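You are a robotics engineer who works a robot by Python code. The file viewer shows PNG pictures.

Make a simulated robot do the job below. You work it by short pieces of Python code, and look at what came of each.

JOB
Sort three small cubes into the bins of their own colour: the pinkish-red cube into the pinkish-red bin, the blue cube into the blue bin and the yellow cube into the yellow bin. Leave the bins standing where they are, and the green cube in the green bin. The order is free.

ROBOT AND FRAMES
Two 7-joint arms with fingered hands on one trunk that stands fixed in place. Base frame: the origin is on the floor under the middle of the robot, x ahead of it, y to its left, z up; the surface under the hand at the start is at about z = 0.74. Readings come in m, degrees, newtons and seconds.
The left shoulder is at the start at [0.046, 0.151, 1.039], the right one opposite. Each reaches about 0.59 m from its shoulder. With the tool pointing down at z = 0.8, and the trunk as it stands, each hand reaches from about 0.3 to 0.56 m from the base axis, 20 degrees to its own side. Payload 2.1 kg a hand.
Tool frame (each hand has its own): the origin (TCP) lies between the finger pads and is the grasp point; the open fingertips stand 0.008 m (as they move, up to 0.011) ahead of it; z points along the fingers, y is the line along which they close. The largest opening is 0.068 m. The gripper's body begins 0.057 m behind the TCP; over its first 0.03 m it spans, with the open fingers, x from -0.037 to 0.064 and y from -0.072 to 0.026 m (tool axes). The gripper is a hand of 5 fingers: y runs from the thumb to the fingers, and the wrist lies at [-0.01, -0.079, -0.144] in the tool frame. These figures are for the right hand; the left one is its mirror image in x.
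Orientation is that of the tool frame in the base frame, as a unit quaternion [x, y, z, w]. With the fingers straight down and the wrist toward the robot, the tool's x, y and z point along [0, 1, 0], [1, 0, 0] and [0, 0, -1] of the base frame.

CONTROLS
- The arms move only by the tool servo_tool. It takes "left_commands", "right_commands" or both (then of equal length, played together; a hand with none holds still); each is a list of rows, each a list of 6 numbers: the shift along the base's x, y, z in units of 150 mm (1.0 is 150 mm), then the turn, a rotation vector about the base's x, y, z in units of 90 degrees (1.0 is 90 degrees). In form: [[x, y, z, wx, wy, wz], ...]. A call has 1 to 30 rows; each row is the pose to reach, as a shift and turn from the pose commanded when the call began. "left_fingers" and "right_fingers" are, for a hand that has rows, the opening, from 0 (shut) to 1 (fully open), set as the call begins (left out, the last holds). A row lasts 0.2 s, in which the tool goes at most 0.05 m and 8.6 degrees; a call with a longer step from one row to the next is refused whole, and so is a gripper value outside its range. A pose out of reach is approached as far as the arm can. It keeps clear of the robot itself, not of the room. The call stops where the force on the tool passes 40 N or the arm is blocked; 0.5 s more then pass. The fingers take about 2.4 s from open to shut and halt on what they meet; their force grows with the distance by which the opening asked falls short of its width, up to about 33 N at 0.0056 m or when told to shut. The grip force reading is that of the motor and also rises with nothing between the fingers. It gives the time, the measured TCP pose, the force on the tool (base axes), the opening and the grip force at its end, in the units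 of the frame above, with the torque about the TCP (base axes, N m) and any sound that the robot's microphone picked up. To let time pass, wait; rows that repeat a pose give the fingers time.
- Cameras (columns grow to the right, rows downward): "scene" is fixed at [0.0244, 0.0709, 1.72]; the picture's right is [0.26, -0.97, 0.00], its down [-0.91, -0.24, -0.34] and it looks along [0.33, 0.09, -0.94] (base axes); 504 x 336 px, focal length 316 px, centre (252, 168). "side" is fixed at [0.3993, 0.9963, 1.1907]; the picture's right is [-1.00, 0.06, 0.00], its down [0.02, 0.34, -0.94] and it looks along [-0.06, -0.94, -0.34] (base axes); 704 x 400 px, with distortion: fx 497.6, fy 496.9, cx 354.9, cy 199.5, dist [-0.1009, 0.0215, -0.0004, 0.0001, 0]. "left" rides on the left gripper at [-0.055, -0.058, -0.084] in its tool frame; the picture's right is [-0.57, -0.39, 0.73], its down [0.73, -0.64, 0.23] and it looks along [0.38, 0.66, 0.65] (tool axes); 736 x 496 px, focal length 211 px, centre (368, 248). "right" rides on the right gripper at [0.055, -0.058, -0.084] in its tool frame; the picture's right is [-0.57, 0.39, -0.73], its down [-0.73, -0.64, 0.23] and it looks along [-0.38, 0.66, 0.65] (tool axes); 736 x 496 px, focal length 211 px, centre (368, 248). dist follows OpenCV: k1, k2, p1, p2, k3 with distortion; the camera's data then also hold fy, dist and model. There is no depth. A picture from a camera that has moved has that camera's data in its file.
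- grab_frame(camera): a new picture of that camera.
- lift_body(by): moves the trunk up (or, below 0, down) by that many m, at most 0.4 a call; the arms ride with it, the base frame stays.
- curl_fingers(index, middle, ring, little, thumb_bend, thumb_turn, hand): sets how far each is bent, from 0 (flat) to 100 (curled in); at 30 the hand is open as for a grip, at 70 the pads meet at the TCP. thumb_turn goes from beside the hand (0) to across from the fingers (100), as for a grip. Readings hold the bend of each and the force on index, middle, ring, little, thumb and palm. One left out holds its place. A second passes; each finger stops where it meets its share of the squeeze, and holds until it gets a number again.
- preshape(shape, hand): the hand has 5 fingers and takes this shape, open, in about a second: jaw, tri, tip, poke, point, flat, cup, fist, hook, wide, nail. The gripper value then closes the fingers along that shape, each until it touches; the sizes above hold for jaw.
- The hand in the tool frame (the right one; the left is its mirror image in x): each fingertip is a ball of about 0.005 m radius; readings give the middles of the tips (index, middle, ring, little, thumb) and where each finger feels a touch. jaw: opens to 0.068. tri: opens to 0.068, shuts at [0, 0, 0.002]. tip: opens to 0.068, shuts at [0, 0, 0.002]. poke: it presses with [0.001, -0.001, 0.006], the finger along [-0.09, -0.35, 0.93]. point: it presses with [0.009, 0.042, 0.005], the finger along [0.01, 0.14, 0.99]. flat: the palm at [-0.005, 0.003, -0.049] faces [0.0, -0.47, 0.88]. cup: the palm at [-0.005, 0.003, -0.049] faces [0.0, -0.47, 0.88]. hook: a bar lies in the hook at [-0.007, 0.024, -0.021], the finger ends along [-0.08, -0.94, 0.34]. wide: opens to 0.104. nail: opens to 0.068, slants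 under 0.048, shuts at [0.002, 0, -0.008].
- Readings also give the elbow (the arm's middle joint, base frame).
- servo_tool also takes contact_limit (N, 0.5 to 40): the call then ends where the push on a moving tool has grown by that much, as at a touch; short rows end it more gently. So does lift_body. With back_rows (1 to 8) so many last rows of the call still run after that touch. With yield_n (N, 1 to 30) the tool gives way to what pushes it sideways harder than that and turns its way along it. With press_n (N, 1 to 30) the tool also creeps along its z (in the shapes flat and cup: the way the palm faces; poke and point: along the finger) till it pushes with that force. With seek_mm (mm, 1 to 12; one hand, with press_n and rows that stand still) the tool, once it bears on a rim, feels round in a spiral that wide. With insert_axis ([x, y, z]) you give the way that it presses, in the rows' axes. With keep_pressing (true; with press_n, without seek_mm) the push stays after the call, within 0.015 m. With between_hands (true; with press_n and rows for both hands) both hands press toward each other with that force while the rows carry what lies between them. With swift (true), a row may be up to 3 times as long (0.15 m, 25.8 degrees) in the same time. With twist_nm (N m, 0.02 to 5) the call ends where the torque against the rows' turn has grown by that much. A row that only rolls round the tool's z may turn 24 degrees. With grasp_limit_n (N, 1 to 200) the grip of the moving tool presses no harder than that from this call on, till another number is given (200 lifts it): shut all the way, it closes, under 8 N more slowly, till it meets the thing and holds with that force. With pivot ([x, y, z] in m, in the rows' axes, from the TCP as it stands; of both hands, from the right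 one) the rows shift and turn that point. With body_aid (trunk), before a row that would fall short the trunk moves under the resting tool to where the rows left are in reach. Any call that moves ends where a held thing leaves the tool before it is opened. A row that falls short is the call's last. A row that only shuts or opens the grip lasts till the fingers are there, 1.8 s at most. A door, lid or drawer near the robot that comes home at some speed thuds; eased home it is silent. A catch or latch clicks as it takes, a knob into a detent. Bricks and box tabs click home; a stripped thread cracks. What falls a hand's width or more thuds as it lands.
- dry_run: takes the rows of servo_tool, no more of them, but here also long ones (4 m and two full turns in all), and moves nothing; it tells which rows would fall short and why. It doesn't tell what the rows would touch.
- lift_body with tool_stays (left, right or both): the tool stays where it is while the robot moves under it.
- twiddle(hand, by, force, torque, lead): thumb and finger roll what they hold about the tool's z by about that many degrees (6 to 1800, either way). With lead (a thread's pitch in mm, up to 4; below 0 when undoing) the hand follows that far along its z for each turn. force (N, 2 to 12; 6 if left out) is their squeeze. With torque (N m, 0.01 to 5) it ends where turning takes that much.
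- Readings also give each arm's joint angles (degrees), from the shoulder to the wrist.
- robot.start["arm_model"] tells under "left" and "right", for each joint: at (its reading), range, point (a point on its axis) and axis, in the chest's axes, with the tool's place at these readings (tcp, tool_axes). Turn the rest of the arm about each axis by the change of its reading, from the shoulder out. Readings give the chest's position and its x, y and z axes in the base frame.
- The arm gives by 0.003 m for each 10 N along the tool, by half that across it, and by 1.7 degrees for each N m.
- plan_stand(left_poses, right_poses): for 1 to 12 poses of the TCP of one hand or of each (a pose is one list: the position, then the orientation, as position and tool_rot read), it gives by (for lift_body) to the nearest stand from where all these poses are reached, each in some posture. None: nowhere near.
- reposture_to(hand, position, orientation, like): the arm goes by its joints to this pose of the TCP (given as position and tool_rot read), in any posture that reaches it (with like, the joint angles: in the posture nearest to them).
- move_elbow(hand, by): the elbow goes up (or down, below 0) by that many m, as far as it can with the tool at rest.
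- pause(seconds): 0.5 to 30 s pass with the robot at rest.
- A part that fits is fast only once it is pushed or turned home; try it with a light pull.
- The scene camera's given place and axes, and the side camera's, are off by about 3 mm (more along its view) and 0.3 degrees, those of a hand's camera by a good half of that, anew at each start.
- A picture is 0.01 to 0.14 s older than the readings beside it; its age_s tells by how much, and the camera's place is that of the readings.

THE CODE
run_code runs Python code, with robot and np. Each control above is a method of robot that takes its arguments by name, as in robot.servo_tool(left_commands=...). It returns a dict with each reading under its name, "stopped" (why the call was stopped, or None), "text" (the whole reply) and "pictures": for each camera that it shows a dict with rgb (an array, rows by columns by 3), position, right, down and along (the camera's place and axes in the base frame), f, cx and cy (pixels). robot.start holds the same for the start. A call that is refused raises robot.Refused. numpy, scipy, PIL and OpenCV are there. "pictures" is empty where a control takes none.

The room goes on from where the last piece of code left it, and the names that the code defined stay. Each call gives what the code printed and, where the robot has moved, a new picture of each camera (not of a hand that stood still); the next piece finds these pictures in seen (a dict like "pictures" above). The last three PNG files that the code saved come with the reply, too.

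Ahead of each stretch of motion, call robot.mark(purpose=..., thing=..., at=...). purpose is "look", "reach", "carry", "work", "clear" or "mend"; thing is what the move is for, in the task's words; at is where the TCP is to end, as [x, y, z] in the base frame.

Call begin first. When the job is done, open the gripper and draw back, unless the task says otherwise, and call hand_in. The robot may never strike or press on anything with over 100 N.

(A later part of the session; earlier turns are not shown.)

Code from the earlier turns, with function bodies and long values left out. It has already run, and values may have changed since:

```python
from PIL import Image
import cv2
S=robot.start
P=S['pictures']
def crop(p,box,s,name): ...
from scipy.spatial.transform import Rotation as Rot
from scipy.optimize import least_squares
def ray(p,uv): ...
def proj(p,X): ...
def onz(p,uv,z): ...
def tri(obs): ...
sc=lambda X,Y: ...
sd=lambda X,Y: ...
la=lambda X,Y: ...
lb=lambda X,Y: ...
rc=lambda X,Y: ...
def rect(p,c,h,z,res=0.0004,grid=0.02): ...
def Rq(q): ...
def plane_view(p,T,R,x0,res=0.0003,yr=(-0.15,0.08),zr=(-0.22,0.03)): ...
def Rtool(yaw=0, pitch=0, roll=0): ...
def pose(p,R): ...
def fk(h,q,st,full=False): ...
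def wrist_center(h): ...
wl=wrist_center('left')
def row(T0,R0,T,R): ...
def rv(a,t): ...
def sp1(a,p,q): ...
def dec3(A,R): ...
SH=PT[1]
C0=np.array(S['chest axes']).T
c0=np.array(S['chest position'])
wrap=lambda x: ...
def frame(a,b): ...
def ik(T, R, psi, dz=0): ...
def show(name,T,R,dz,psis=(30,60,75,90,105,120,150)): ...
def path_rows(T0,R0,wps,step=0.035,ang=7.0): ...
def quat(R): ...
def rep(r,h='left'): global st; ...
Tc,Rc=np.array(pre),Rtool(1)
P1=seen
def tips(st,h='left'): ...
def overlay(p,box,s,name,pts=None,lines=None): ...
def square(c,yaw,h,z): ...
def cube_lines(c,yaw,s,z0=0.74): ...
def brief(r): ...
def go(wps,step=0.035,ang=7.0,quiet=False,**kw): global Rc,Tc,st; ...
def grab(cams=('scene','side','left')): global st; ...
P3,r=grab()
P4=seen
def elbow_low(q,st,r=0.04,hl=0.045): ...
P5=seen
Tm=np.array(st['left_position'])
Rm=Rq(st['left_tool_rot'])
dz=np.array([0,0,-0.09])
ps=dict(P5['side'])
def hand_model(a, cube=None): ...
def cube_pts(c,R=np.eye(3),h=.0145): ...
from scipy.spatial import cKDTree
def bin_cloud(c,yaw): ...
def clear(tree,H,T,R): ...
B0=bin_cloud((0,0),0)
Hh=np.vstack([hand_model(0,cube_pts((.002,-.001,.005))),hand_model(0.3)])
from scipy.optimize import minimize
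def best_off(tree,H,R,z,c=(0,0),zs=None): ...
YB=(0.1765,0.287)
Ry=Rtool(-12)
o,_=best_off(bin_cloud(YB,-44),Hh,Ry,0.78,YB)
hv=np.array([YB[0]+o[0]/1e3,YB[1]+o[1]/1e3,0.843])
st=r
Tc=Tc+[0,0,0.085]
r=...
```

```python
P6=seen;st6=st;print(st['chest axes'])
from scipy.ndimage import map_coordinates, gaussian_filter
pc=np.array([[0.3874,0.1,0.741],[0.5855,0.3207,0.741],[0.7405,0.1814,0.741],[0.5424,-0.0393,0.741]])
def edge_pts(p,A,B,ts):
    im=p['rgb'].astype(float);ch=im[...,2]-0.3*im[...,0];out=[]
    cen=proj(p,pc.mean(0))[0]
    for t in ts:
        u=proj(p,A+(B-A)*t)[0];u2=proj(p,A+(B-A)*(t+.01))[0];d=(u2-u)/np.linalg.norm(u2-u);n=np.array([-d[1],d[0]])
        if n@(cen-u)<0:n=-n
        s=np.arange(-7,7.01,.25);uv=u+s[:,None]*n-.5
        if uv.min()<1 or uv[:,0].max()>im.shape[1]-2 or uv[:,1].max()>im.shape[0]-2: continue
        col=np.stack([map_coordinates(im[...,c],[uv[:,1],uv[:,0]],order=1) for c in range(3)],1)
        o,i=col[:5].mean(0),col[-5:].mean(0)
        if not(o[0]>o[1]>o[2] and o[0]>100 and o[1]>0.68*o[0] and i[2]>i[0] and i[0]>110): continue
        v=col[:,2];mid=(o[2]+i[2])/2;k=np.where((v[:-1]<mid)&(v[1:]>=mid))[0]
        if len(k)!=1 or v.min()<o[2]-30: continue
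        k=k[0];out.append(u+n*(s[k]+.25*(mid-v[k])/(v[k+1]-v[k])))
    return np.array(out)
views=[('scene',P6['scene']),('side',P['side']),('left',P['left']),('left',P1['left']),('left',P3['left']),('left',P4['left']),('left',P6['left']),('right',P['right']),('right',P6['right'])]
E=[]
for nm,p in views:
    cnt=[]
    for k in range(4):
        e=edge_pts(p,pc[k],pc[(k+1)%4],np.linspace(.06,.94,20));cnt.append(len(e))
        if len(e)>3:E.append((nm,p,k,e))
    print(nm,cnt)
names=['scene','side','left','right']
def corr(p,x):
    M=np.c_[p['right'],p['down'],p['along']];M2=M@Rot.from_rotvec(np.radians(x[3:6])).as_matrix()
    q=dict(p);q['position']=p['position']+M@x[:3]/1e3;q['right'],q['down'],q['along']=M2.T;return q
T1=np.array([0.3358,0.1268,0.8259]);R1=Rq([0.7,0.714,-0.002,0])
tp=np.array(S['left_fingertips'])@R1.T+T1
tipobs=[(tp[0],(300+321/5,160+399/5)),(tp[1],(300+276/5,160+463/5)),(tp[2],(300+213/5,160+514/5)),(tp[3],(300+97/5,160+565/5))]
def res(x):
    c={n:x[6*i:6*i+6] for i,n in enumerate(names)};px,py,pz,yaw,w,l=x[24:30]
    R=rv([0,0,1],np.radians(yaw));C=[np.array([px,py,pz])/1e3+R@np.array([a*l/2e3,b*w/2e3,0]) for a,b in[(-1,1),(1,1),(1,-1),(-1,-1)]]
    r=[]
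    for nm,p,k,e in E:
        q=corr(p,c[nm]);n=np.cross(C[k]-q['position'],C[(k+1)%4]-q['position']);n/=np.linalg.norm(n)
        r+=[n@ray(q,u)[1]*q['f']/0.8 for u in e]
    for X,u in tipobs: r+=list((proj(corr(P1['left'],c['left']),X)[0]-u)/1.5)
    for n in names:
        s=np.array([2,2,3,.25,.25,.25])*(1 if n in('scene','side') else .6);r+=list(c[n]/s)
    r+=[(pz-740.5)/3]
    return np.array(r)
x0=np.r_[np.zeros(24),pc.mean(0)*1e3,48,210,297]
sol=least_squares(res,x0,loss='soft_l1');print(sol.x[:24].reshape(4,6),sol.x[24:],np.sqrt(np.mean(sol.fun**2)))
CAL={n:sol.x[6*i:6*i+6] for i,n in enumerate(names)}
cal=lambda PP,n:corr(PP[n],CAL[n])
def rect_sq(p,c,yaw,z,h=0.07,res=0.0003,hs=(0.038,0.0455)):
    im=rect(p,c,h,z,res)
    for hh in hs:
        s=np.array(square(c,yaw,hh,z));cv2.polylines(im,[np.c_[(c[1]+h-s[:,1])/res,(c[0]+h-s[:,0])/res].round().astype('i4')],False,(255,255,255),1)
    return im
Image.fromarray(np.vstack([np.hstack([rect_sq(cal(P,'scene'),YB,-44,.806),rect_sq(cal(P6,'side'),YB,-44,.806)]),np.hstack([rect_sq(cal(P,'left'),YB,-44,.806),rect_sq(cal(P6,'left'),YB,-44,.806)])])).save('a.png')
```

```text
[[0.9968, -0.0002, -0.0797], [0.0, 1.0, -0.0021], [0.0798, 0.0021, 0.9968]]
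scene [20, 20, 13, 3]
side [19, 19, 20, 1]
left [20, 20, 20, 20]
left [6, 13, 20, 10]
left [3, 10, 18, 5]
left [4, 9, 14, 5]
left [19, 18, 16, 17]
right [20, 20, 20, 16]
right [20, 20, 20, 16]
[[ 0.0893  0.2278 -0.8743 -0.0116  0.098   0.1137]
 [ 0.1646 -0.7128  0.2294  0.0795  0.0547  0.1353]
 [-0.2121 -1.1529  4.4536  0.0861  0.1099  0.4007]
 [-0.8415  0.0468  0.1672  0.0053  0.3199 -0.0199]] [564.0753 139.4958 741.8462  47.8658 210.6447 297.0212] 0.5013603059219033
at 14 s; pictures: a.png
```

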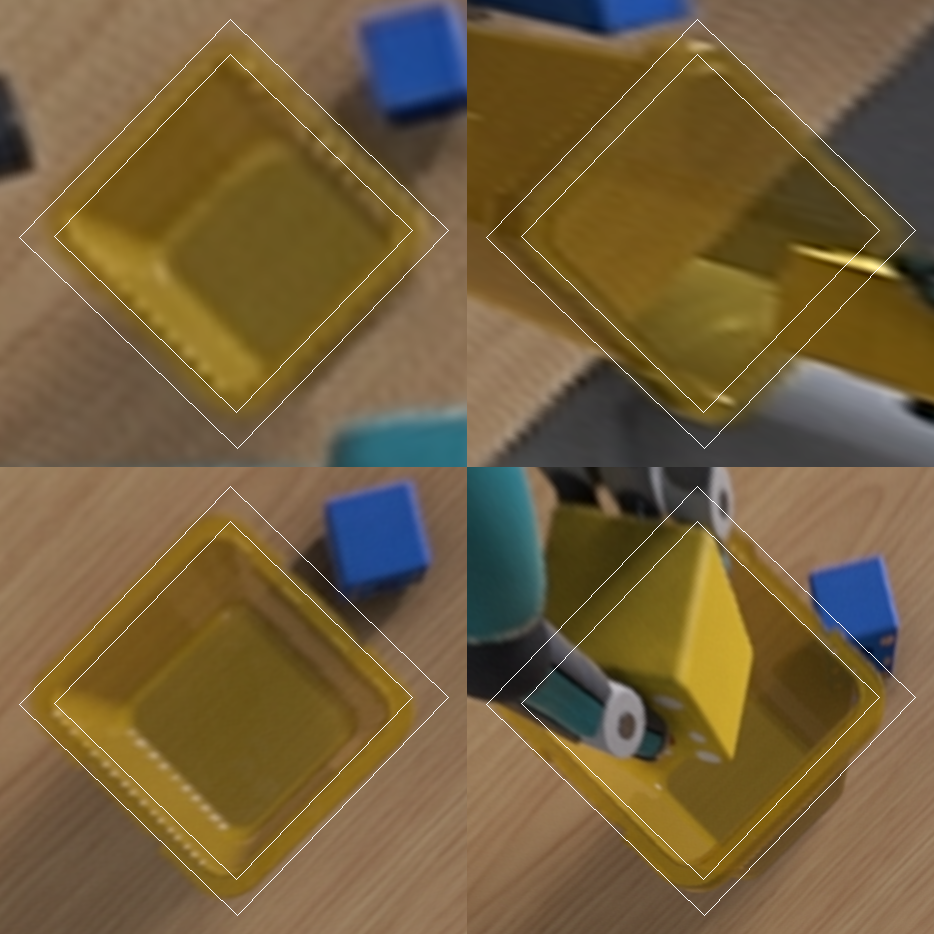

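```python
YB=(0.1758,0.2877);TY=bin_cloud(YB,-44);Ry=Rtool(-13,3)
o,cl=best_off(TY,Hh,Ry,0.772,YB);print(o,cl)
pl=np.array([YB[0]+o[0]/1e3-0.0005,YB[1]+o[1]/1e3+0.0005,0.772])
d=robot.dry_run(left_commands=path_rows(Tc,Rc,[(pl+[0,0,0.04],Ry),(pl,Ry)],0.02));print(d['text'])
if d['text'].startswith('every'):
    r=go([(pl+[0,0,0.038],Ry)],step=0.018)
    if r['stopped'] is None and np.linalg.norm(np.array(r['left_position'])[:2]-pl[:2])<0.0025:
        r=go([(pl,Ry)],step=0.04,contact_limit=3)
```

```text
[-9.6 -5.3] 2.5
every row is in reach
left fingertips at the last pose, as now bent (base frame): [[0.181, 0.274, 0.771], [0.184, 0.287, 0.771], [0.185, 0.297, 0.773], [0.183, 0.307, 0.781], [0.148, 0.288, 0.769]]
stopped: None
   clock: 15.3
   left_position: [0.1663, 0.2816, 0.8104]
   left_tool_rot: [0.783, 0.621, 0.017, 0.021]
   left_wrist_force: [-0.1, 0.2, 0.6]
   left_gripper_width: 0.022
   left_gripper_force: 10.3
   left_bend: [57.0, 57.0, 58.0, 64.0, 53.0, 100.0]
   left_finger forces: [5.4, 2.7, 2.2, 0.0, 10.4, 0.1]
   left_fingertips: [[-0.0041, 0.0148, 0.0028], [0.0091, 0.016, 0.0035], [0.0184, 0.0152, 0.0], [0.0286, 0.0104, -0.0076], [0.0016, -0.0197, 0.0019]]
   left_touch: [[-0.0037, 0.0127, 0.002], [0.0062, 0.013, 0.0025], [0.019, 0.0122, -0.0002], -, [0.0015, -0.0164, 0.0022]]
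   left_joint angles: [0.5, 100.6, -74.4, 124.8, -61.9, -32.4, 136.3]
   left_elbow: [0.0468, 0.3676, 1.1403]
   right_position: [0.4136, 0.0295, 1.1432]
   left joints allow a turn about the tool's z of: [30.0, -140.0]
   trunk travel left (down, up): [-0.366, 0.538]
   chest position: [0.0213, 0.0015, 1.128]
   stops so far: 1, the hardest at 43 N
stopped: None
   clock: 17.2
   left_position: [0.168, 0.2828, 0.7716]
   left_tool_rot: [0.783, 0.622, 0.02, 0.023]
   left_wrist_force: [0.0, -0.4, 0.5]
   left_gripper_width: 0.0222
   left_gripper_force: 10.1
   left_bend: [57.0, 57.0, 58.0, 64.0, 53.0, 100.0]
   left_finger forces: [5.5, 2.9, 1.4, 0.0, 9.8, 0.0]
   left_fingertips: [[-0.0039, 0.016, 0.0028], [0.0091, 0.016, 0.0035], [0.0184, 0.0152, 0.0], [0.0286, 0.0104, -0.0076], [0.0005, -0.0199, 0.0018]]
   left_touch: [[-0.0033, 0.0128, 0.0031], [0.0065, 0.0125, 0.003], [0.0173, 0.0117, 0.0005], -, [0.0001, -0.0167, 0.0023]]
   left_joint angles: [0.0, 90.4, -74.2, 114.9, -64.0, -31.7, 135.6]
   left_elbow: [0.0419, 0.3688, 1.1049]
   right_position: [0.4136, 0.0295, 1.1432]
   left joints allow a turn about the tool's z of: [20.0, -160.0]
   trunk travel left (down, up): [-0.366, 0.538]
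   chest position: [0.0213, 0.0014, 1.128]
   stops so far: 1, the hardest at 43 N
at 17 s; pictures: scene, left, side
```

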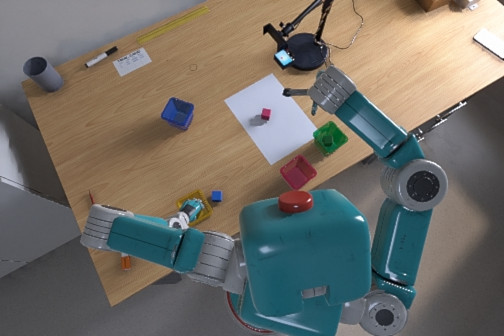

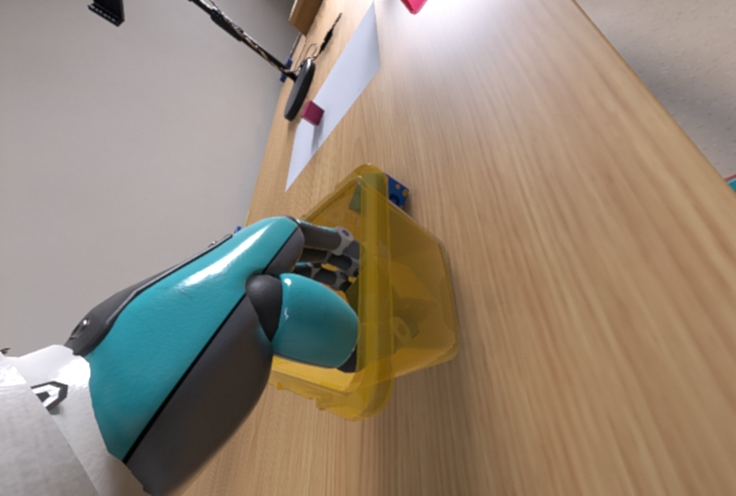

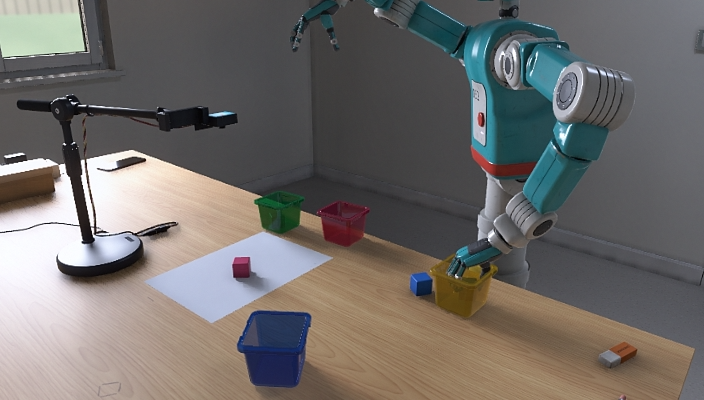

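```python
up=pl+[0,0,0.058]
robot.mark(purpose='clear',thing='yellow cube',at=list(map(float,up)))
r=go([(pl,Ry)],left_fingers=0.5)
if r['stopped'] is None and max(r['left_finger forces'])<0.8:
    r=go([(pl+[0,0,0.012],Ry),(up,Ry)],step=0.018)
```

```text
stopped: None
   clock: 18.5
   left_position: [0.1654, 0.2813, 0.7725]
   left_tool_rot: [0.783, 0.622, 0.02, 0.023]
   left_wrist_force: [0.2, -0.7, 0.4]
   left_mean force: [0.02, 0.01, 0.27]
   left_gripper_width: 0.034
   left_gripper_force: 0.1
   left_bend: [50.0, 49.0, 51.0, 50.0, 49.0, 100.0]
   left_finger forces: [0.0, 0.0, 0.1, 0.0, 0.2, 0.1]
   left_fingertips: [[-0.0039, 0.0224, 0.0034], [0.0074, 0.0217, 0.0031], [0.0189, 0.0219, 0.0], [0.0279, 0.0231, -0.008], [-0.0003, -0.0231, 0.0018]]
   left_joint angles: [-0.1, 90.4, -74.3, 114.9, -64.2, -31.9, 135.8]
   left_elbow: [0.0419, 0.3688, 1.1049]
   right_position: [0.4136, 0.0296, 1.1432]
   left joints allow a turn about the tool's z of: [20.0, -160.0]
   trunk travel left (down, up): [-0.366, 0.538]
   chest position: [0.0213, 0.0014, 1.128]
   stops so far: 1, the hardest at 43 N
stopped: None
   clock: 19.8
   left_position: [0.1653, 0.2825, 0.8312]
   left_tool_rot: [0.783, 0.622, 0.02, 0.022]
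   left_wrist_force: [-0.5, 0.5, -0.4]
   left_gripper_width: 0.0338
   left_gripper_force: 0.1
   left_bend: [50.0, 49.0, 51.0, 50.0, 49.0, 100.0]
   left_finger forces: [0.1, 0.1, 0.0, 0.1, 0.0, 0.0]
   left_fingertips: [[-0.0039, 0.0224, 0.0034], [0.0074, 0.0217, 0.0031], [0.0189, 0.0219, 0.0], [0.0279, 0.0231, -0.008], [-0.0002, -0.0222, 0.0019]]
   left_joint angles: [1.0, 106.2, -74.8, 129.5, -62.5, -33.1, 138.1]
   left_elbow: [0.047, 0.366, 1.1627]
   right_position: [0.4136, 0.0294, 1.1432]
   left joints allow a turn about the tool's z of: [30.0, -130.0]
   trunk travel left (down, up): [-0.366, 0.538]
   chest position: [0.0213, 0.0012, 1.128]
   stops so far: 1, the hardest at 43 N
at 20 s; pictures: scene, left, side
```

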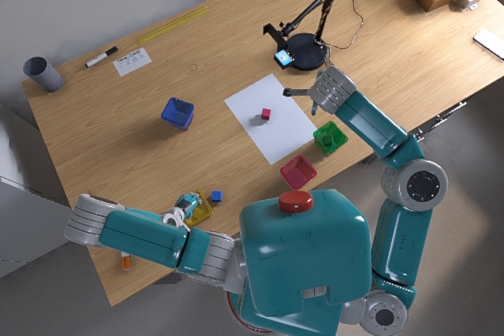

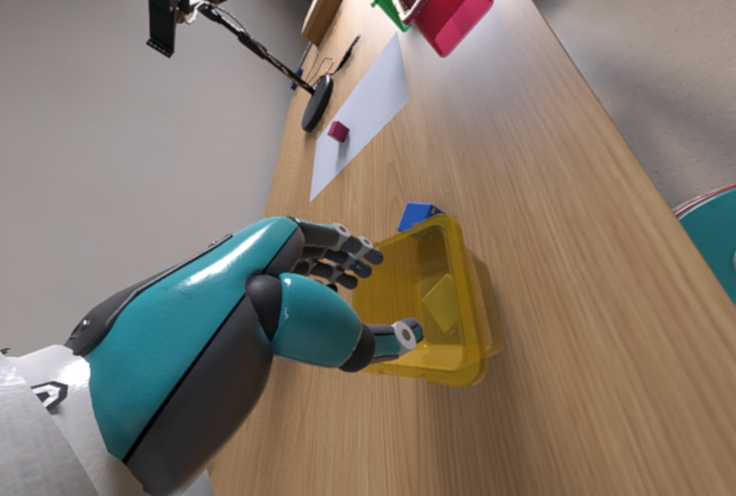

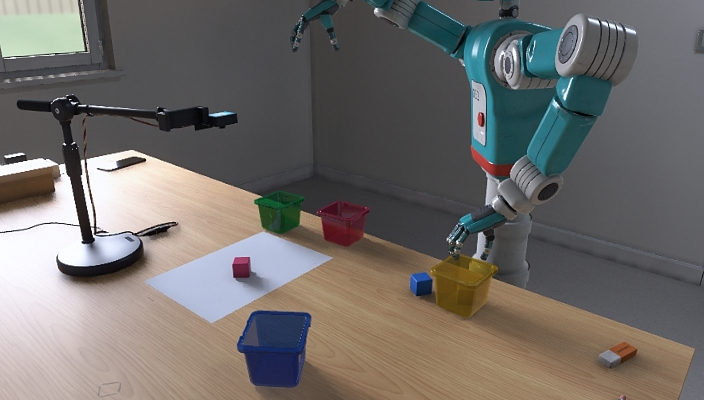

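```python
P7=seen
BC=(0.2355,0.2405)
Image.fromarray(np.hstack([rect_sq(cal(pp,n),BC,14,.7695,h=0.03,res=0.0002,hs=(0.0145,)) for pp,n in[(P7,'scene'),(P7,'side'),(P,'left'),(P4,'left'),(P7,'left')]])).save('a.png')
for ro in (0,6,10,14,18):
    for pt in (0,6):
        R=Rtool(14,pt,ro);T=np.array([BC[0],BC[1],0.760])-0.002*R[:,0]
        print(ro,pt,[round(1e3*min(clear(TY,hand_model(a),T+[0,0,z],R) for z in np.arange(0,0.07,0.005)),1) for a in (0,0.5,0.7)],[round(1e3*min(clear(TY,hand_model(a),T+np.array([0.15,-0.2,1])*z,R) for z in np.arange(0,0.07,0.005)),1) for a in (0,0.5,0.7)])
def set_trunk(dz):
    global C0,c0
    C0=rv([0,1,0],np.radians(7.05-29.1*dz));c0=np.array([0.031-0.113*dz-0.2*dz*(dz-0.086),0.001,1.0415+dz])
def dist(T,R): return np.linalg.norm(np.array(T)+R@wl-(C0@SH+c0))
BB=(0.470,0.440);TB=bin_cloud(BB,-7)
for yw,pt,ro in [(23,8,0),(23,8,10),(25,12,6),(25,15,0),(25,15,8),(25,20,5),(25,25,5)]:
    R=Rtool(yw,pt,ro)
    for z in (0.775,0.785):
        o,cl=best_off(TB,Hh,R,z,BB);T=np.array([BB[0]+o[0]/1e3,BB[1]+o[1]/1e3,z]);ds=[]
        for dz in (0,-0.04,-0.07,-0.1):
            set_trunk(dz);ds.append(round(dist(T,R),3))
        print(yw,pt,ro,z,o,cl,np.array(ds))
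for pt in (0,5,10,15,20):
    ds=[]
    for dz in (0,-0.04,-0.07,-0.1):
        set_trunk(dz);ds.append(round(dist((0.56,0.159,0.758),Rtool(0,pt)),3))
    print('pink',pt,np.array(ds))
```

```text
0 0 [np.float64(4.4), np.float64(4.4), np.float64(4.4)] [np.float64(4.4), np.float64(4.4), np.float64(4.4)]
0 6 [np.float64(2.0), np.float64(2.3), np.float64(2.3)] [np.float64(2.0), np.float64(2.3), np.float64(2.3)]
6 0 [np.float64(9.2), np.float64(9.8), np.float64(8.5)] [np.float64(9.2), np.float64(9.8), np.float64(9.8)]
6 6 [np.float64(6.8), np.float64(7.3), np.float64(7.6)] [np.float64(6.8), np.float64(7.3), np.float64(7.6)]
10 0 [np.float64(12.5), np.float64(10.6), np.float64(8.4)] [np.float64(12.5), np.float64(13.1), np.float64(13.3)]
10 6 [np.float64(10.1), np.float64(10.7), np.float64(8.6)] [np.float64(10.1), np.float64(10.7), np.float64(10.9)]
14 0 [np.float64(14.8), np.float64(10.5), np.float64(8.3)] [np.float64(15.6), np.float64(16.5), np.float64(16.7)]
14 6 [np.float64(13.0), np.float64(10.7), np.float64(8.5)] [np.float64(13.0), np.float64(14.0), np.float64(14.0)]
18 0 [np.float64(15.7), np.float64(10.4), np.float64(8.2)] [np.float64(18.6), np.float64(19.5), np.float64(18.1)]
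18 6 [np.float64(14.6), np.float64(10.6), np.float64(8.4)] [np.float64(16.0), np.float64(16.5), np.float64(16.5)]
23 8 0 0.775 [-1.7 -9.7] 3.0 [0.433 0.42  0.413 0.408]
23 8 0 0.785 [ -1.9 -10. ] 4.4 [0.43  0.418 0.411 0.407]
23 8 10 0.775 [-3.6 -4.4] 2.3 [0.43  0.416 0.409 0.403]
23 8 10 0.785 [-3.4 -5.2] 4.2 [0.426 0.414 0.407 0.402]
25 12 6 0.775 [-1.1 -5. ] 1.9 [0.426 0.412 0.404 0.399]
25 12 6 0.785 [-1.5 -5.9] 4.1 [0.422 0.409 0.402 0.397]
25 15 0 0.775 [ 1.2 -7.2] 2.1 [0.426 0.411 0.403 0.397]
25 15 0 0.785 [ 1.  -7.9] 4.0 [0.422 0.408 0.4   0.395]
25 15 8 0.775 [-0.4 -2.6] 1.2 [0.424 0.409 0.4   0.394]
25 15 8 0.785 [-0.4 -3.9] 3.7 [0.42  0.405 0.398 0.392]
25 20 5 0.775 [ 3.4 -2.7] 0.9 [0.422 0.406 0.397 0.39 ]
25 20 5 0.785 [ 2.4 -3.8] 3.4 [0.417 0.402 0.394 0.387]
25 25 5 0.775 [ 5.  -0.7] 0.1 [0.421 0.404 0.393 0.386]
25 25 5 0.785 [ 4.5 -2.3] 2.8 [0.416 0.399 0.39  0.383]
pink 0 [0.456 0.442 0.434 0.428]
pink 5 [0.446 0.432 0.423 0.417]
pink 10 [0.438 0.423 0.413 0.407]
pink 15 [0.432 0.415 0.405 0.397]
pink 20 [0.427 0.409 0.398 0.389]
at 20 s; pictures: a.png
```

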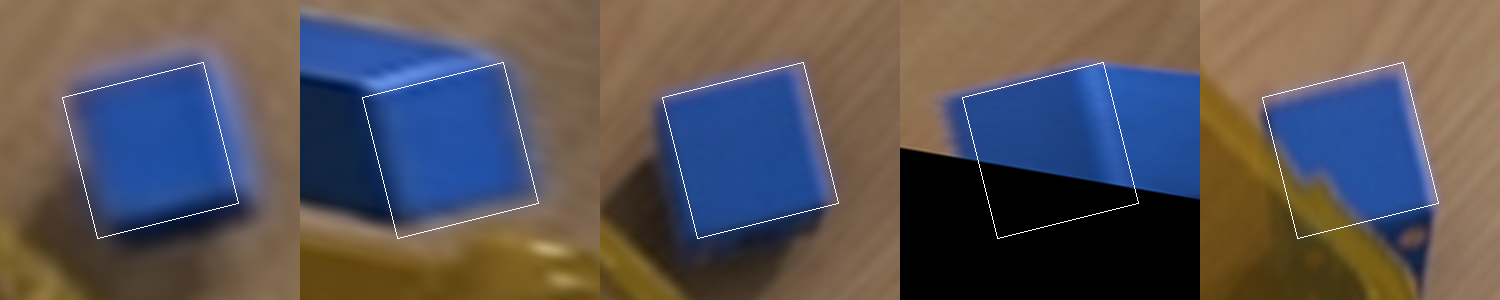

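```python
BC=(0.236,0.2405);Rb=Rtool(14.5,0,10);gb=np.array([BC[0],BC[1],0.759])-0.002*Rb[:,0];ad=np.array([0.15,-0.2,1])
w1=[((0.19,0.266,0.835),Rtool(-5,2,3)),((0.222,0.245,0.835),Rtool(5,1,6)),(gb+ad*0.062,Rtool(12,0,9)),(gb+ad*0.028,Rb)]
print(len(path_rows(Tc,Rc,w1,0.04,8.5)))
def path_clear(tree,H,T0,R0,wps):
    out=[]
    for rw in path_rows(T0,R0,wps,0.004,2):
        out.append(clear(tree,H,T0+np.array(rw[:3])*.15,Rot.from_rotvec(np.array(rw[3:])*np.pi/2).as_matrix()@R0))
    return round(min(out)*1e3,1)
print(path_clear(TY,hand_model(0.6),Tc,Rc,w1+[(gb,Rb)]))
for tail in ([],[(gb+ad*0.06,Rb),((0.35,0.33,0.88),Rtool(20,5,8)),((0.44,0.42,0.99),Rtool(24,10,8))],[(gb+ad*0.06,Rb),((0.38,0.36,0.85),Rtool(22,8,8))]):
    rows=path_rows(Tc,Rc,w1+[(gb,Rb)]+tail,0.04,8.5);print(len(rows),robot.dry_run(left_commands=rows)['text'].split('\n')[0])
set_trunk(0.086)
show('pre',gb+ad*0.028,Rb,0,(60,90,120,150))
```

```text
6
13.1
7 every row is in reach
18 every row is in reach
14 every row is in reach
pre dz 0 d=0.241
    60 [-20  42 -14 125  -5 -68  51] m19 [-0.008  0.293  0.966]
    90 [  2  65 -48 125  -3 -70  80] m19 [0.05  0.34  1.016]
    120 [  67   67 -124  125    0  -71  109] m19 [0.124 0.343 1.067]
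at 20 s; pictures: scene, side
```

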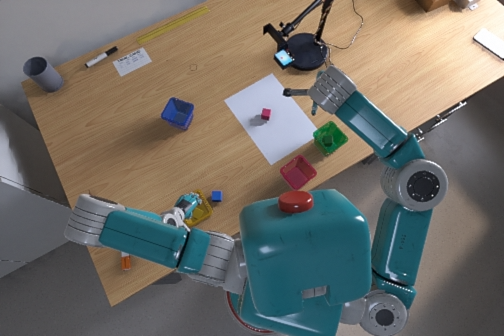

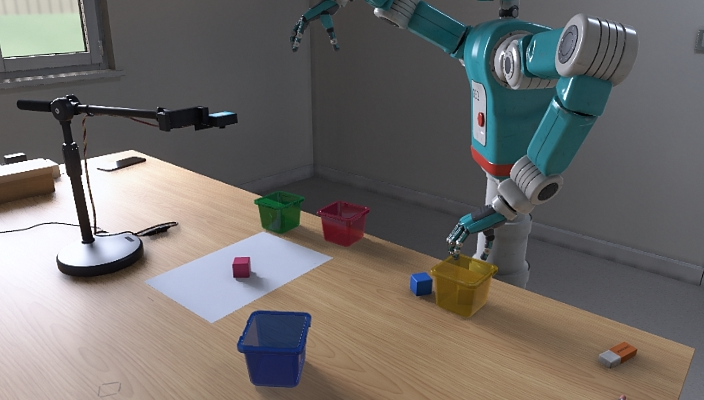

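```python
robot.mark(purpose='reach',thing='blue cube',at=list(map(float,gb)))
w1=w1[:3]+[(gb+ad*0.04,Rb),(gb+ad*0.028,Rb)]
r=go(w1,step=0.04,ang=8.5,left_fingers=0.75)
```

```text
stopped: None
   clock: 21.5
   left_position: [0.2411, 0.2331, 0.7868]
   left_tool_rot: [0.609, 0.788, 0.057, -0.071]
   left_wrist_force: [-1.5, -0.7, 0.3]
   left_gripper_width: 0.0521
   left_gripper_force: 0.0
   left_bend: [39.0, 40.0, 40.0, 40.0, 39.0, 99.0]
   left_finger forces: [0.0, 0.0, 0.1, 0.0, 0.0, 0.0]
   left_fingertips: [[-0.0037, 0.0295, 0.0028], [0.0081, 0.0297, 0.0035], [0.0186, 0.0304, 0.0004], [0.0278, 0.0319, -0.0088], [0.0005, -0.0301, 0.0025]]
   left_joint angles: [4.5, 65.7, -51.4, 125.9, -3.6, -71.9, 82.3]
   left_elbow: [0.052, 0.3423, 1.0202]
   right_position: [0.4135, 0.0296, 1.1432]
   left joints allow a turn about the tool's z of: [50.0, -110.0]
   trunk travel left (down, up): [-0.366, 0.538]
   chest position: [0.0215, 0.001, 1.128]
   stops so far: 1, the hardest at 43 N
at 22 s; pictures: scene, left, side
```

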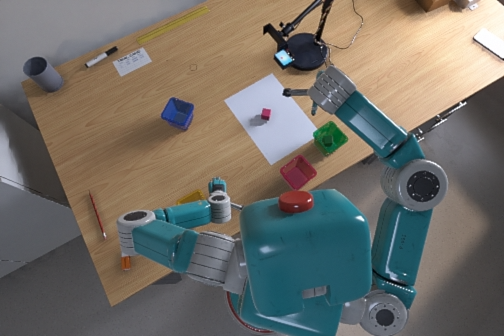

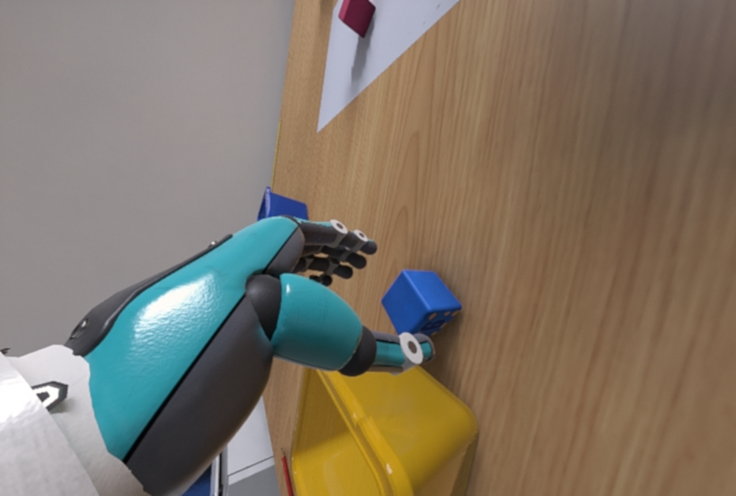

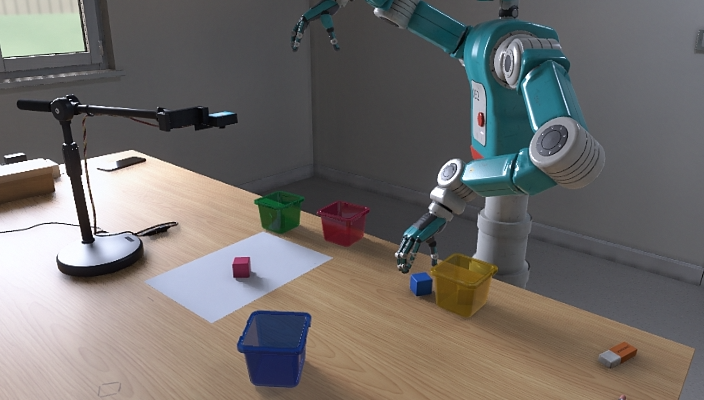

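```python
P8=seen
overlay(cal(P8,'left'),(330,210,490,385),4,'a.png',tips(st),cube_lines(BC,14.5,0.029,0.741))
```

```text
at 22 s; pictures: a.png
```

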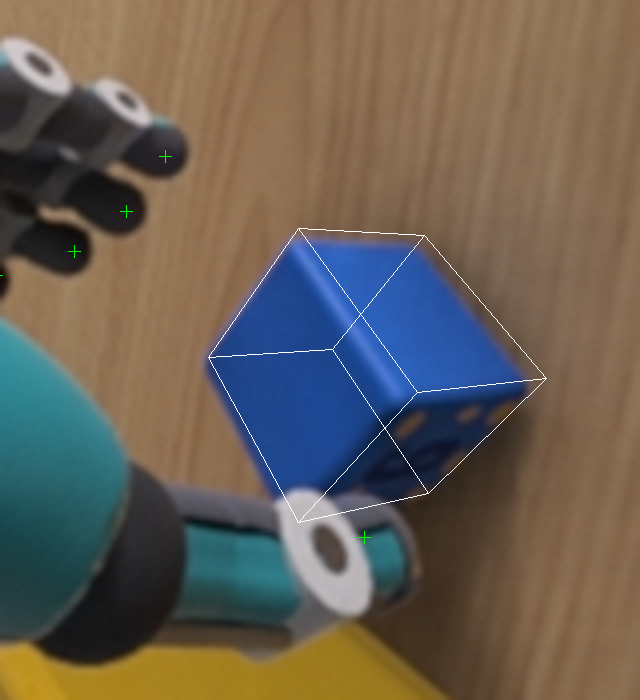

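```python
gb=gb+[-0.0003,0.0015,0]
r=go([(gb,Rb)],step=0.04,contact_limit=5)
if r['stopped'] is None and np.linalg.norm(np.array(r['left_position'])-gb)<0.003 and max(r['left_finger forces'])<1:
    r=go([(gb,Rb)],left_fingers=0.0,grasp_limit_n=10)
```

```text
stopped: None
   clock: 23.1
   left_position: [0.2383, 0.2396, 0.7585]
   left_tool_rot: [0.61, 0.787, 0.055, -0.069]
   left_wrist_force: [-0.8, 0.4, -0.4]
   left_gripper_width: 0.0521
   left_gripper_force: 0.1
   left_bend: [39.0, 40.0, 40.0, 40.0, 39.0, 99.0]
   left_finger forces: [0.0, 0.0, 0.0, 0.0, 0.0, 0.1]
   left_fingertips: [[-0.0037, 0.0295, 0.0028], [0.0081, 0.0297, 0.0035], [0.0186, 0.0304, 0.0004], [0.0278, 0.0319, -0.0088], [0.0005, -0.0301, 0.0025]]
   left_joint angles: [2.5, 62.7, -52.6, 118.0, -8.1, -66.0, 84.3]
   left_elbow: [0.0464, 0.3362, 1.0081]
   right_position: [0.4136, 0.0295, 1.1432]
   left joints allow a turn about the tool's z of: [50.0, -230.0]
   trunk travel left (down, up): [-0.366, 0.538]
   chest position: [0.0215, 0.0009, 1.128]
   stops so far: 1, the hardest at 43 N
stopped: None
   clock: 25.2
   left_position: [0.2383, 0.2398, 0.7586]
   left_tool_rot: [0.61, 0.787, 0.056, -0.068]
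   left_wrist_force: [0.4, 0.2, 0.6]
   left_mean force: [0.13, 0.1, 0.13]
   left_gripper_width: 0.0225
   left_gripper_force: 9.3
   left_bend: [58.0, 59.0, 61.0, 67.0, 53.0, 99.0]
   left_finger forces: [5.6, 3.3, 1.2, 0.0, 10.2, 0.0]
   left_fingertips: [[-0.003, 0.0149, 0.003], [0.0071, 0.014, 0.0035], [0.0176, 0.0129, -0.0006], [0.0277, 0.009, -0.0078], [-0.0022, -0.0204, 0.0019]]
   left_touch: [[-0.0033, 0.0115, 0.0033], [0.0076, 0.0107, 0.0032], [0.018, 0.0101, 0.0008], -, [-0.0006, -0.0179, 0.0024]]
   left_joint angles: [2.5, 62.7, -52.6, 118.1, -8.1, -66.1, 84.3]
   left_elbow: [0.0464, 0.3362, 1.0081]
   right_position: [0.4136, 0.0295, 1.1431]
   left joints allow a turn about the tool's z of: [50.0, -230.0]
   trunk travel left (down, up): [-0.366, 0.538]
   chest position: [0.0216, 0.0009, 1.128]
   stops so far: 1, the hardest at 43 N
at 25 s; pictures: scene, left, side
```

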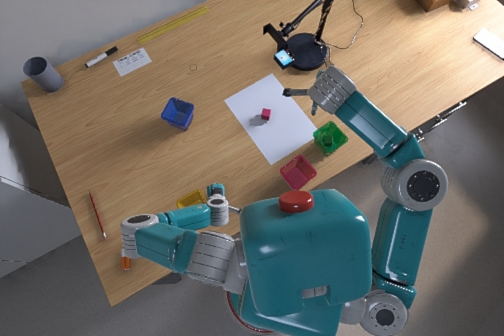

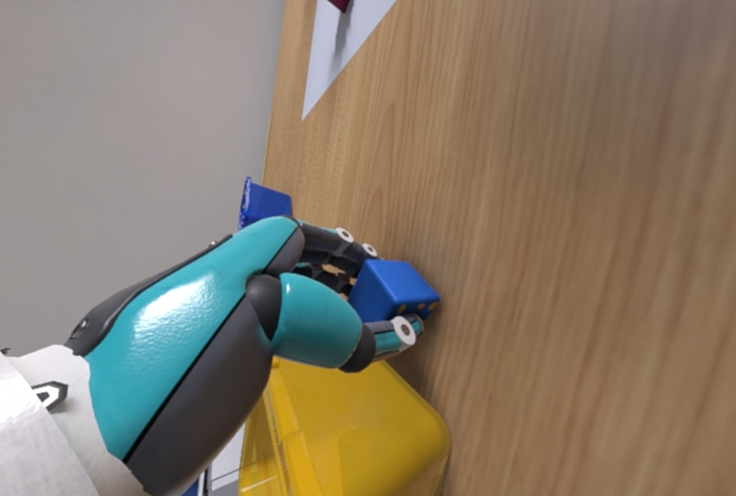

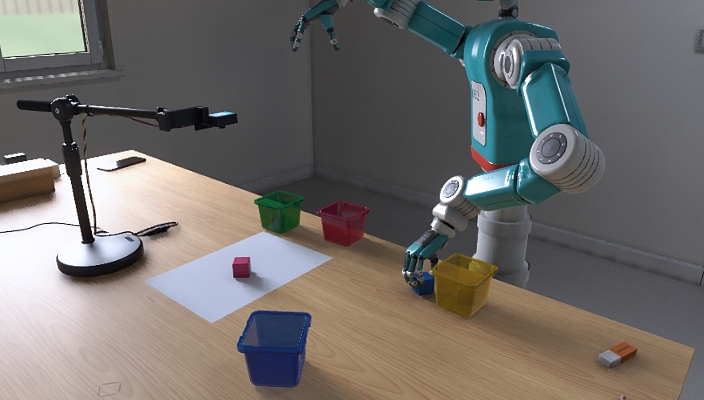

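```python
set_trunk(0.086)
Rp=Rtool(24,12,7)
hv=np.array([0.448,0.422,0.862]);print(dist(hv,Rp))
wps=[(gb+ad*0.010,Rb),(gb+[0.010,-0.007,0.035],Rb),((0.275,0.243,0.82),Rtool(16,2,10)),((0.33,0.30,0.85),Rtool(19,6,9)),((0.425,0.398,0.862),Rtool(23,11,7)),(hv,Rp)]
Hb=hand_model(0,cube_pts((.002,-.003,.004)))
print(path_clear(TY,Hb,Tc,Rc,wps),path_clear(TB,Hb,Tc,Rc,wps))
d=robot.dry_run(left_commands=path_rows(Tc,Rc,wps,0.042));print(d['text'])
if d['text'].startswith('every'):
    robot.mark(purpose='carry',thing='blue cube',at=[0.469,0.435,0.778])
    r=go(wps,step=0.042)
```

```text
0.4104039271574651
12.7 30.9
every row is in reach
left fingertips at the last pose, as now bent (base frame): [[0.464, 0.425, 0.863], [0.459, 0.434, 0.864], [0.453, 0.443, 0.868], [0.444, 0.449, 0.876], [0.431, 0.412, 0.856]]
stopped: None
   clock: 28.0
   left_position: [0.4502, 0.4217, 0.8608]
   left_tool_rot: [0.536, 0.835, 0.125, 0.005]
   left_wrist_force: [-0.1, 0.4, -0.3]
   left_gripper_width: 0.0204
   left_gripper_force: 9.8
   left_bend: [59.0, 60.0, 61.0, 67.0, 53.0, 100.0]
   left_finger forces: [4.8, 3.1, 1.5, 0.0, 9.6, 0.0]
   left_fingertips: [[-0.0037, 0.0136, 0.0028], [0.0067, 0.0132, 0.0027], [0.0176, 0.0129, -0.0006], [0.0277, 0.009, -0.0078], [-0.0003, -0.0214, 0.002]]
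   left_touch: [[-0.004, 0.0109, 0.0024], [0.0072, 0.0104, 0.0039], [0.0177, 0.009, 0.0005], -, [-0.0005, -0.0185, 0.0007]]
   left_joint angles: [50.6, 49.5, -41.4, 46.9, 35.9, -34.8, 25.4]
   left_elbow: [0.1614, 0.3102, 1.0308]
   right_position: [0.4134, 0.0296, 1.1435]
   left joints allow a turn about the tool's z of: [0.0, -50.0]
   trunk travel left (down, up): [-0.366, 0.538]
   chest position: [0.0219, 0.0025, 1.1273]
   stops so far: 1, the hardest at 43 N
at 28 s; pictures: scene, left, side
```

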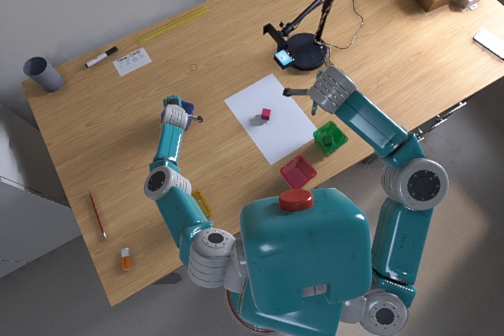

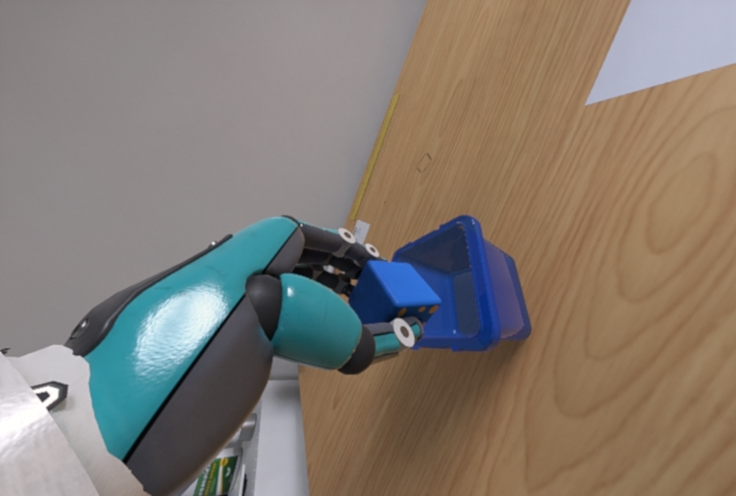

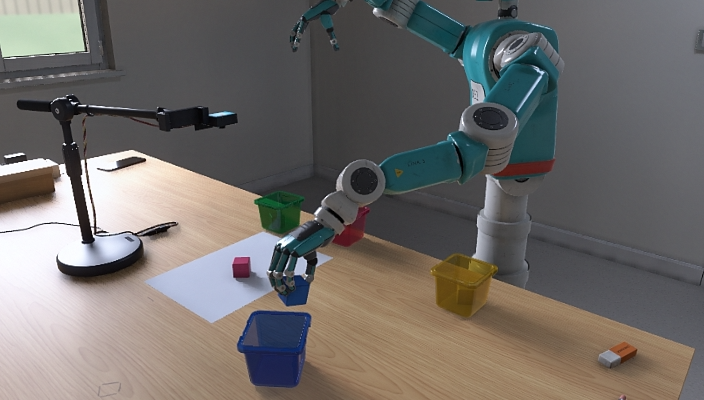

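```python
r=robot.lift_body(by=-0.158,tool_stays='left');st=r;brief(r);print(r['chest axes'])
P9,_=grab()
Image.fromarray(np.hstack([rect_sq(cal(P8,'scene'),BB,-7,.806),rect_sq(cal(P9,'side'),BB,-7,.806),rect_sq(cal(P9,'left'),BB,-7,.806)])).save('a.png')
```

```text
stopped: None
   clock: 31.1
   left_position: [0.4489, 0.422, 0.8612]
   left_tool_rot: [0.536, 0.835, 0.126, 0.006]
   left_wrist_force: [1.0, 0.1, -0.3]
   left_gripper_width: 0.0203
   left_gripper_force: 9.6
   left_bend: [59.0, 60.0, 61.0, 67.0, 53.0, 100.0]
   left_finger forces: [5.2, 3.1, 1.4, 0.0, 9.8, 0.1]
   left_fingertips: [[-0.0037, 0.0136, 0.0028], [0.0067, 0.0132, 0.0027], [0.0176, 0.0129, -0.0006], [0.0277, 0.009, -0.0078], [-0.0003, -0.023, 0.0021]]
   left_touch: [[-0.0043, 0.0107, 0.0025], [0.0067, 0.0098, 0.0026], [0.0183, 0.0092, -0.0006], -, [-0.0015, -0.0193, 0.0022]]
   left_joint angles: [68.5, 65.8, -37.3, 74.4, 45.1, -65.7, 23.0]
   left_elbow: [0.1559, 0.3457, 0.9298]
   right_position: [0.4139, 0.0309, 0.9847]
   trunk travel left (down, up): [-0.208, 0.696]
   chest position: [0.0411, 0.0027, 0.9697]
   stops so far: 1, the hardest at 43 N
[[0.9859, -0.0003, -0.1674], [0.0, 1.0, -0.0021], [0.1674, 0.0021, 0.9859]]
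at 31 s; pictures: scene, right, side, a.png
```

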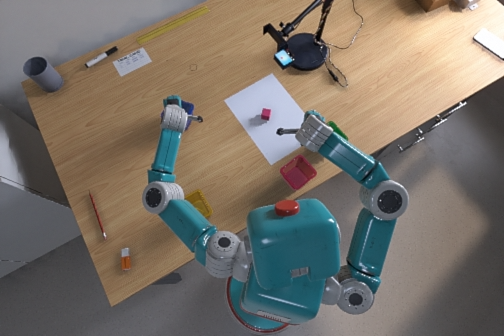

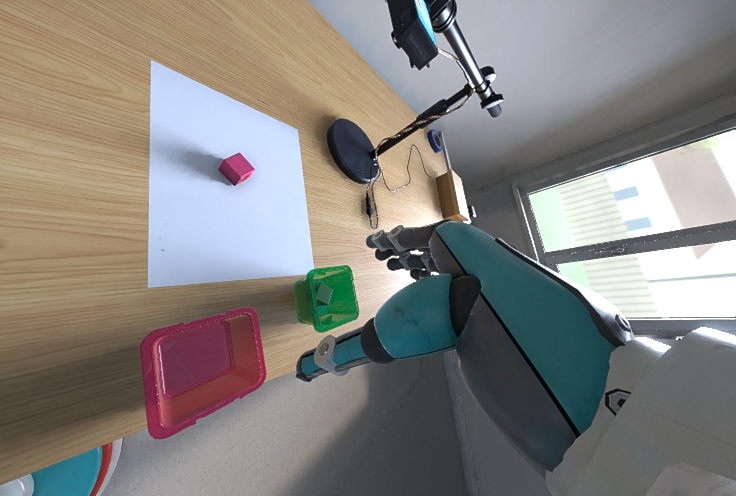

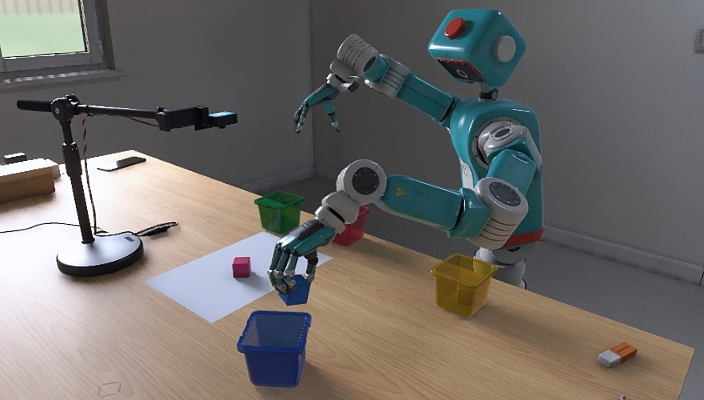

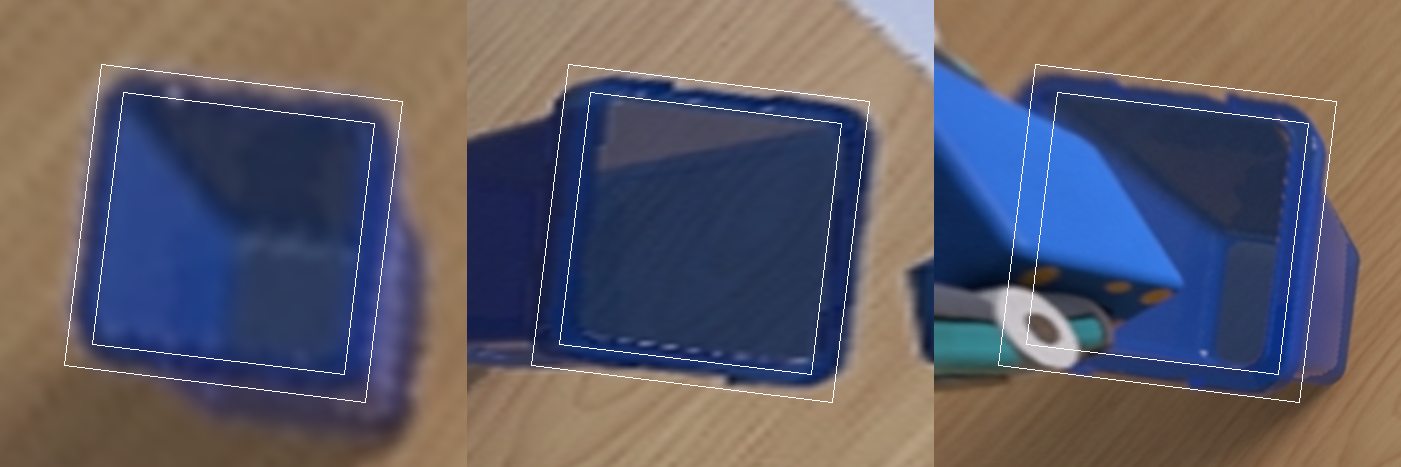

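```python
C0=np.array(st['chest axes']).T;c0=np.array(st['chest position'])
BB=(0.4703,0.4408);TB=bin_cloud(BB,-7);Rp=Rtool(23.5,9,5)
Hh2=np.vstack([Hb,hand_model(0.3)])
o,cl=best_off(TB,Hh2,Rp,0.776,BB)
pl=np.array([BB[0]+o[0]/1e3-0.0008,BB[1]+o[1]/1e3+0.0003,0.776]);print(o,cl,dist(pl,Rp))
wps=[(pl+[-0.004,-0.003,0.070],Rtool(23.5,10,5.5)),(pl+[0,0,0.052],Rp),(pl+[0,0,0.036],Rp)]
print(path_clear(TB,Hb,Tc,Rc,wps))
d=robot.dry_run(left_commands=path_rows(Tc,Rc,wps+[(pl,Rp)],0.025));print(d['text'])
if d['text'].startswith('every'):
    r=go(wps,step=0.025)
    if r['stopped'] is None and np.linalg.norm(np.array(r['left_position'])[:2]-pl[:2])<0.003 and r['left_elbow'][2]>0.895:
        r=go([(pl,Rp)],step=0.04,contact_limit=3)
```

```text
[-2.5 -6.7] 2.8 0.40383681740617566
11.2
every row is in reach
left fingertips at the last pose, as now bent (base frame): [[0.482, 0.436, 0.775], [0.477, 0.446, 0.776], [0.472, 0.455, 0.78], [0.464, 0.462, 0.788], [0.448, 0.425, 0.77]]
stopped: None
   clock: 32.7
   left_position: [0.4674, 0.4339, 0.81]
   left_tool_rot: [0.545, 0.833, 0.095, 0.007]
   left_wrist_force: [0.2, -0.5, 0.1]
   left_gripper_width: 0.0203
   left_gripper_force: 9.7
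   left_bend: [59.0, 60.0, 61.0, 67.0, 53.0, 100.0]
   left_finger forces: [5.0, 3.9, 1.7, 0.0, 10.5, 0.1]
   left_fingertips: [[-0.0028, 0.0141, 0.0032], [0.0059, 0.0127, 0.0029], [0.0179, 0.0124, -0.0001], [0.0277, 0.009, -0.0078], [-0.0003, -0.023, 0.0021]]
   left_touch: [[-0.0041, 0.0111, 0.0033], [0.0056, 0.0098, 0.0011], [0.0186, 0.0094, 0.0008], -, [-0.0004, -0.0191, 0.0016]]
   left_joint angles: [68.8, 57.2, -37.8, 55.8, 46.6, -56.2, 13.5]
   left_elbow: [0.1815, 0.327, 0.9156]
   right_position: [0.4141, 0.031, 0.9843]
   left joints allow a turn about the tool's z of: [20.0, -60.0]
   trunk travel left (down, up): [-0.208, 0.696]
   chest position: [0.0413, 0.0027, 0.9697]
   stops so far: 1, the hardest at 43 N
stopped: None
   clock: 34.6
   left_position: [0.4674, 0.4333, 0.776]
   left_tool_rot: [0.545, 0.833, 0.095, 0.007]
   left_wrist_force: [-0.8, 0.7, 0.3]
   left_gripper_width: 0.0203
   left_gripper_force: 10.1
   left_bend: [59.0, 60.0, 61.0, 67.0, 53.0, 100.0]
   left_finger forces: [4.8, 4.0, 1.7, 0.0, 10.6, 0.0]
   left_fingertips: [[-0.0028, 0.0141, 0.0032], [0.0059, 0.0127, 0.0029], [0.0179, 0.0124, -0.0001], [0.0277, 0.009, -0.0078], [-0.0003, -0.023, 0.0021]]
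   left_touch: [[-0.0041, 0.0112, 0.0028], [0.0057, 0.0105, 0.0014], [0.0178, 0.0093, -0.0003], -, [-0.0006, -0.0186, 0.0025]]
   left_joint angles: [63.5, 55.8, -37.8, 53.7, 46.0, -50.0, 14.7]
   left_elbow: [0.1759, 0.3214, 0.9067]
   right_position: [0.4141, 0.031, 0.9842]
   left joints allow a turn about the tool's z of: [20.0, -60.0]
   trunk travel left (down, up): [-0.208, 0.696]
   chest position: [0.0414, 0.0027, 0.9697]
   stops so far: 1, the hardest at 43 N
at 35 s; pictures: scene, left, side
```

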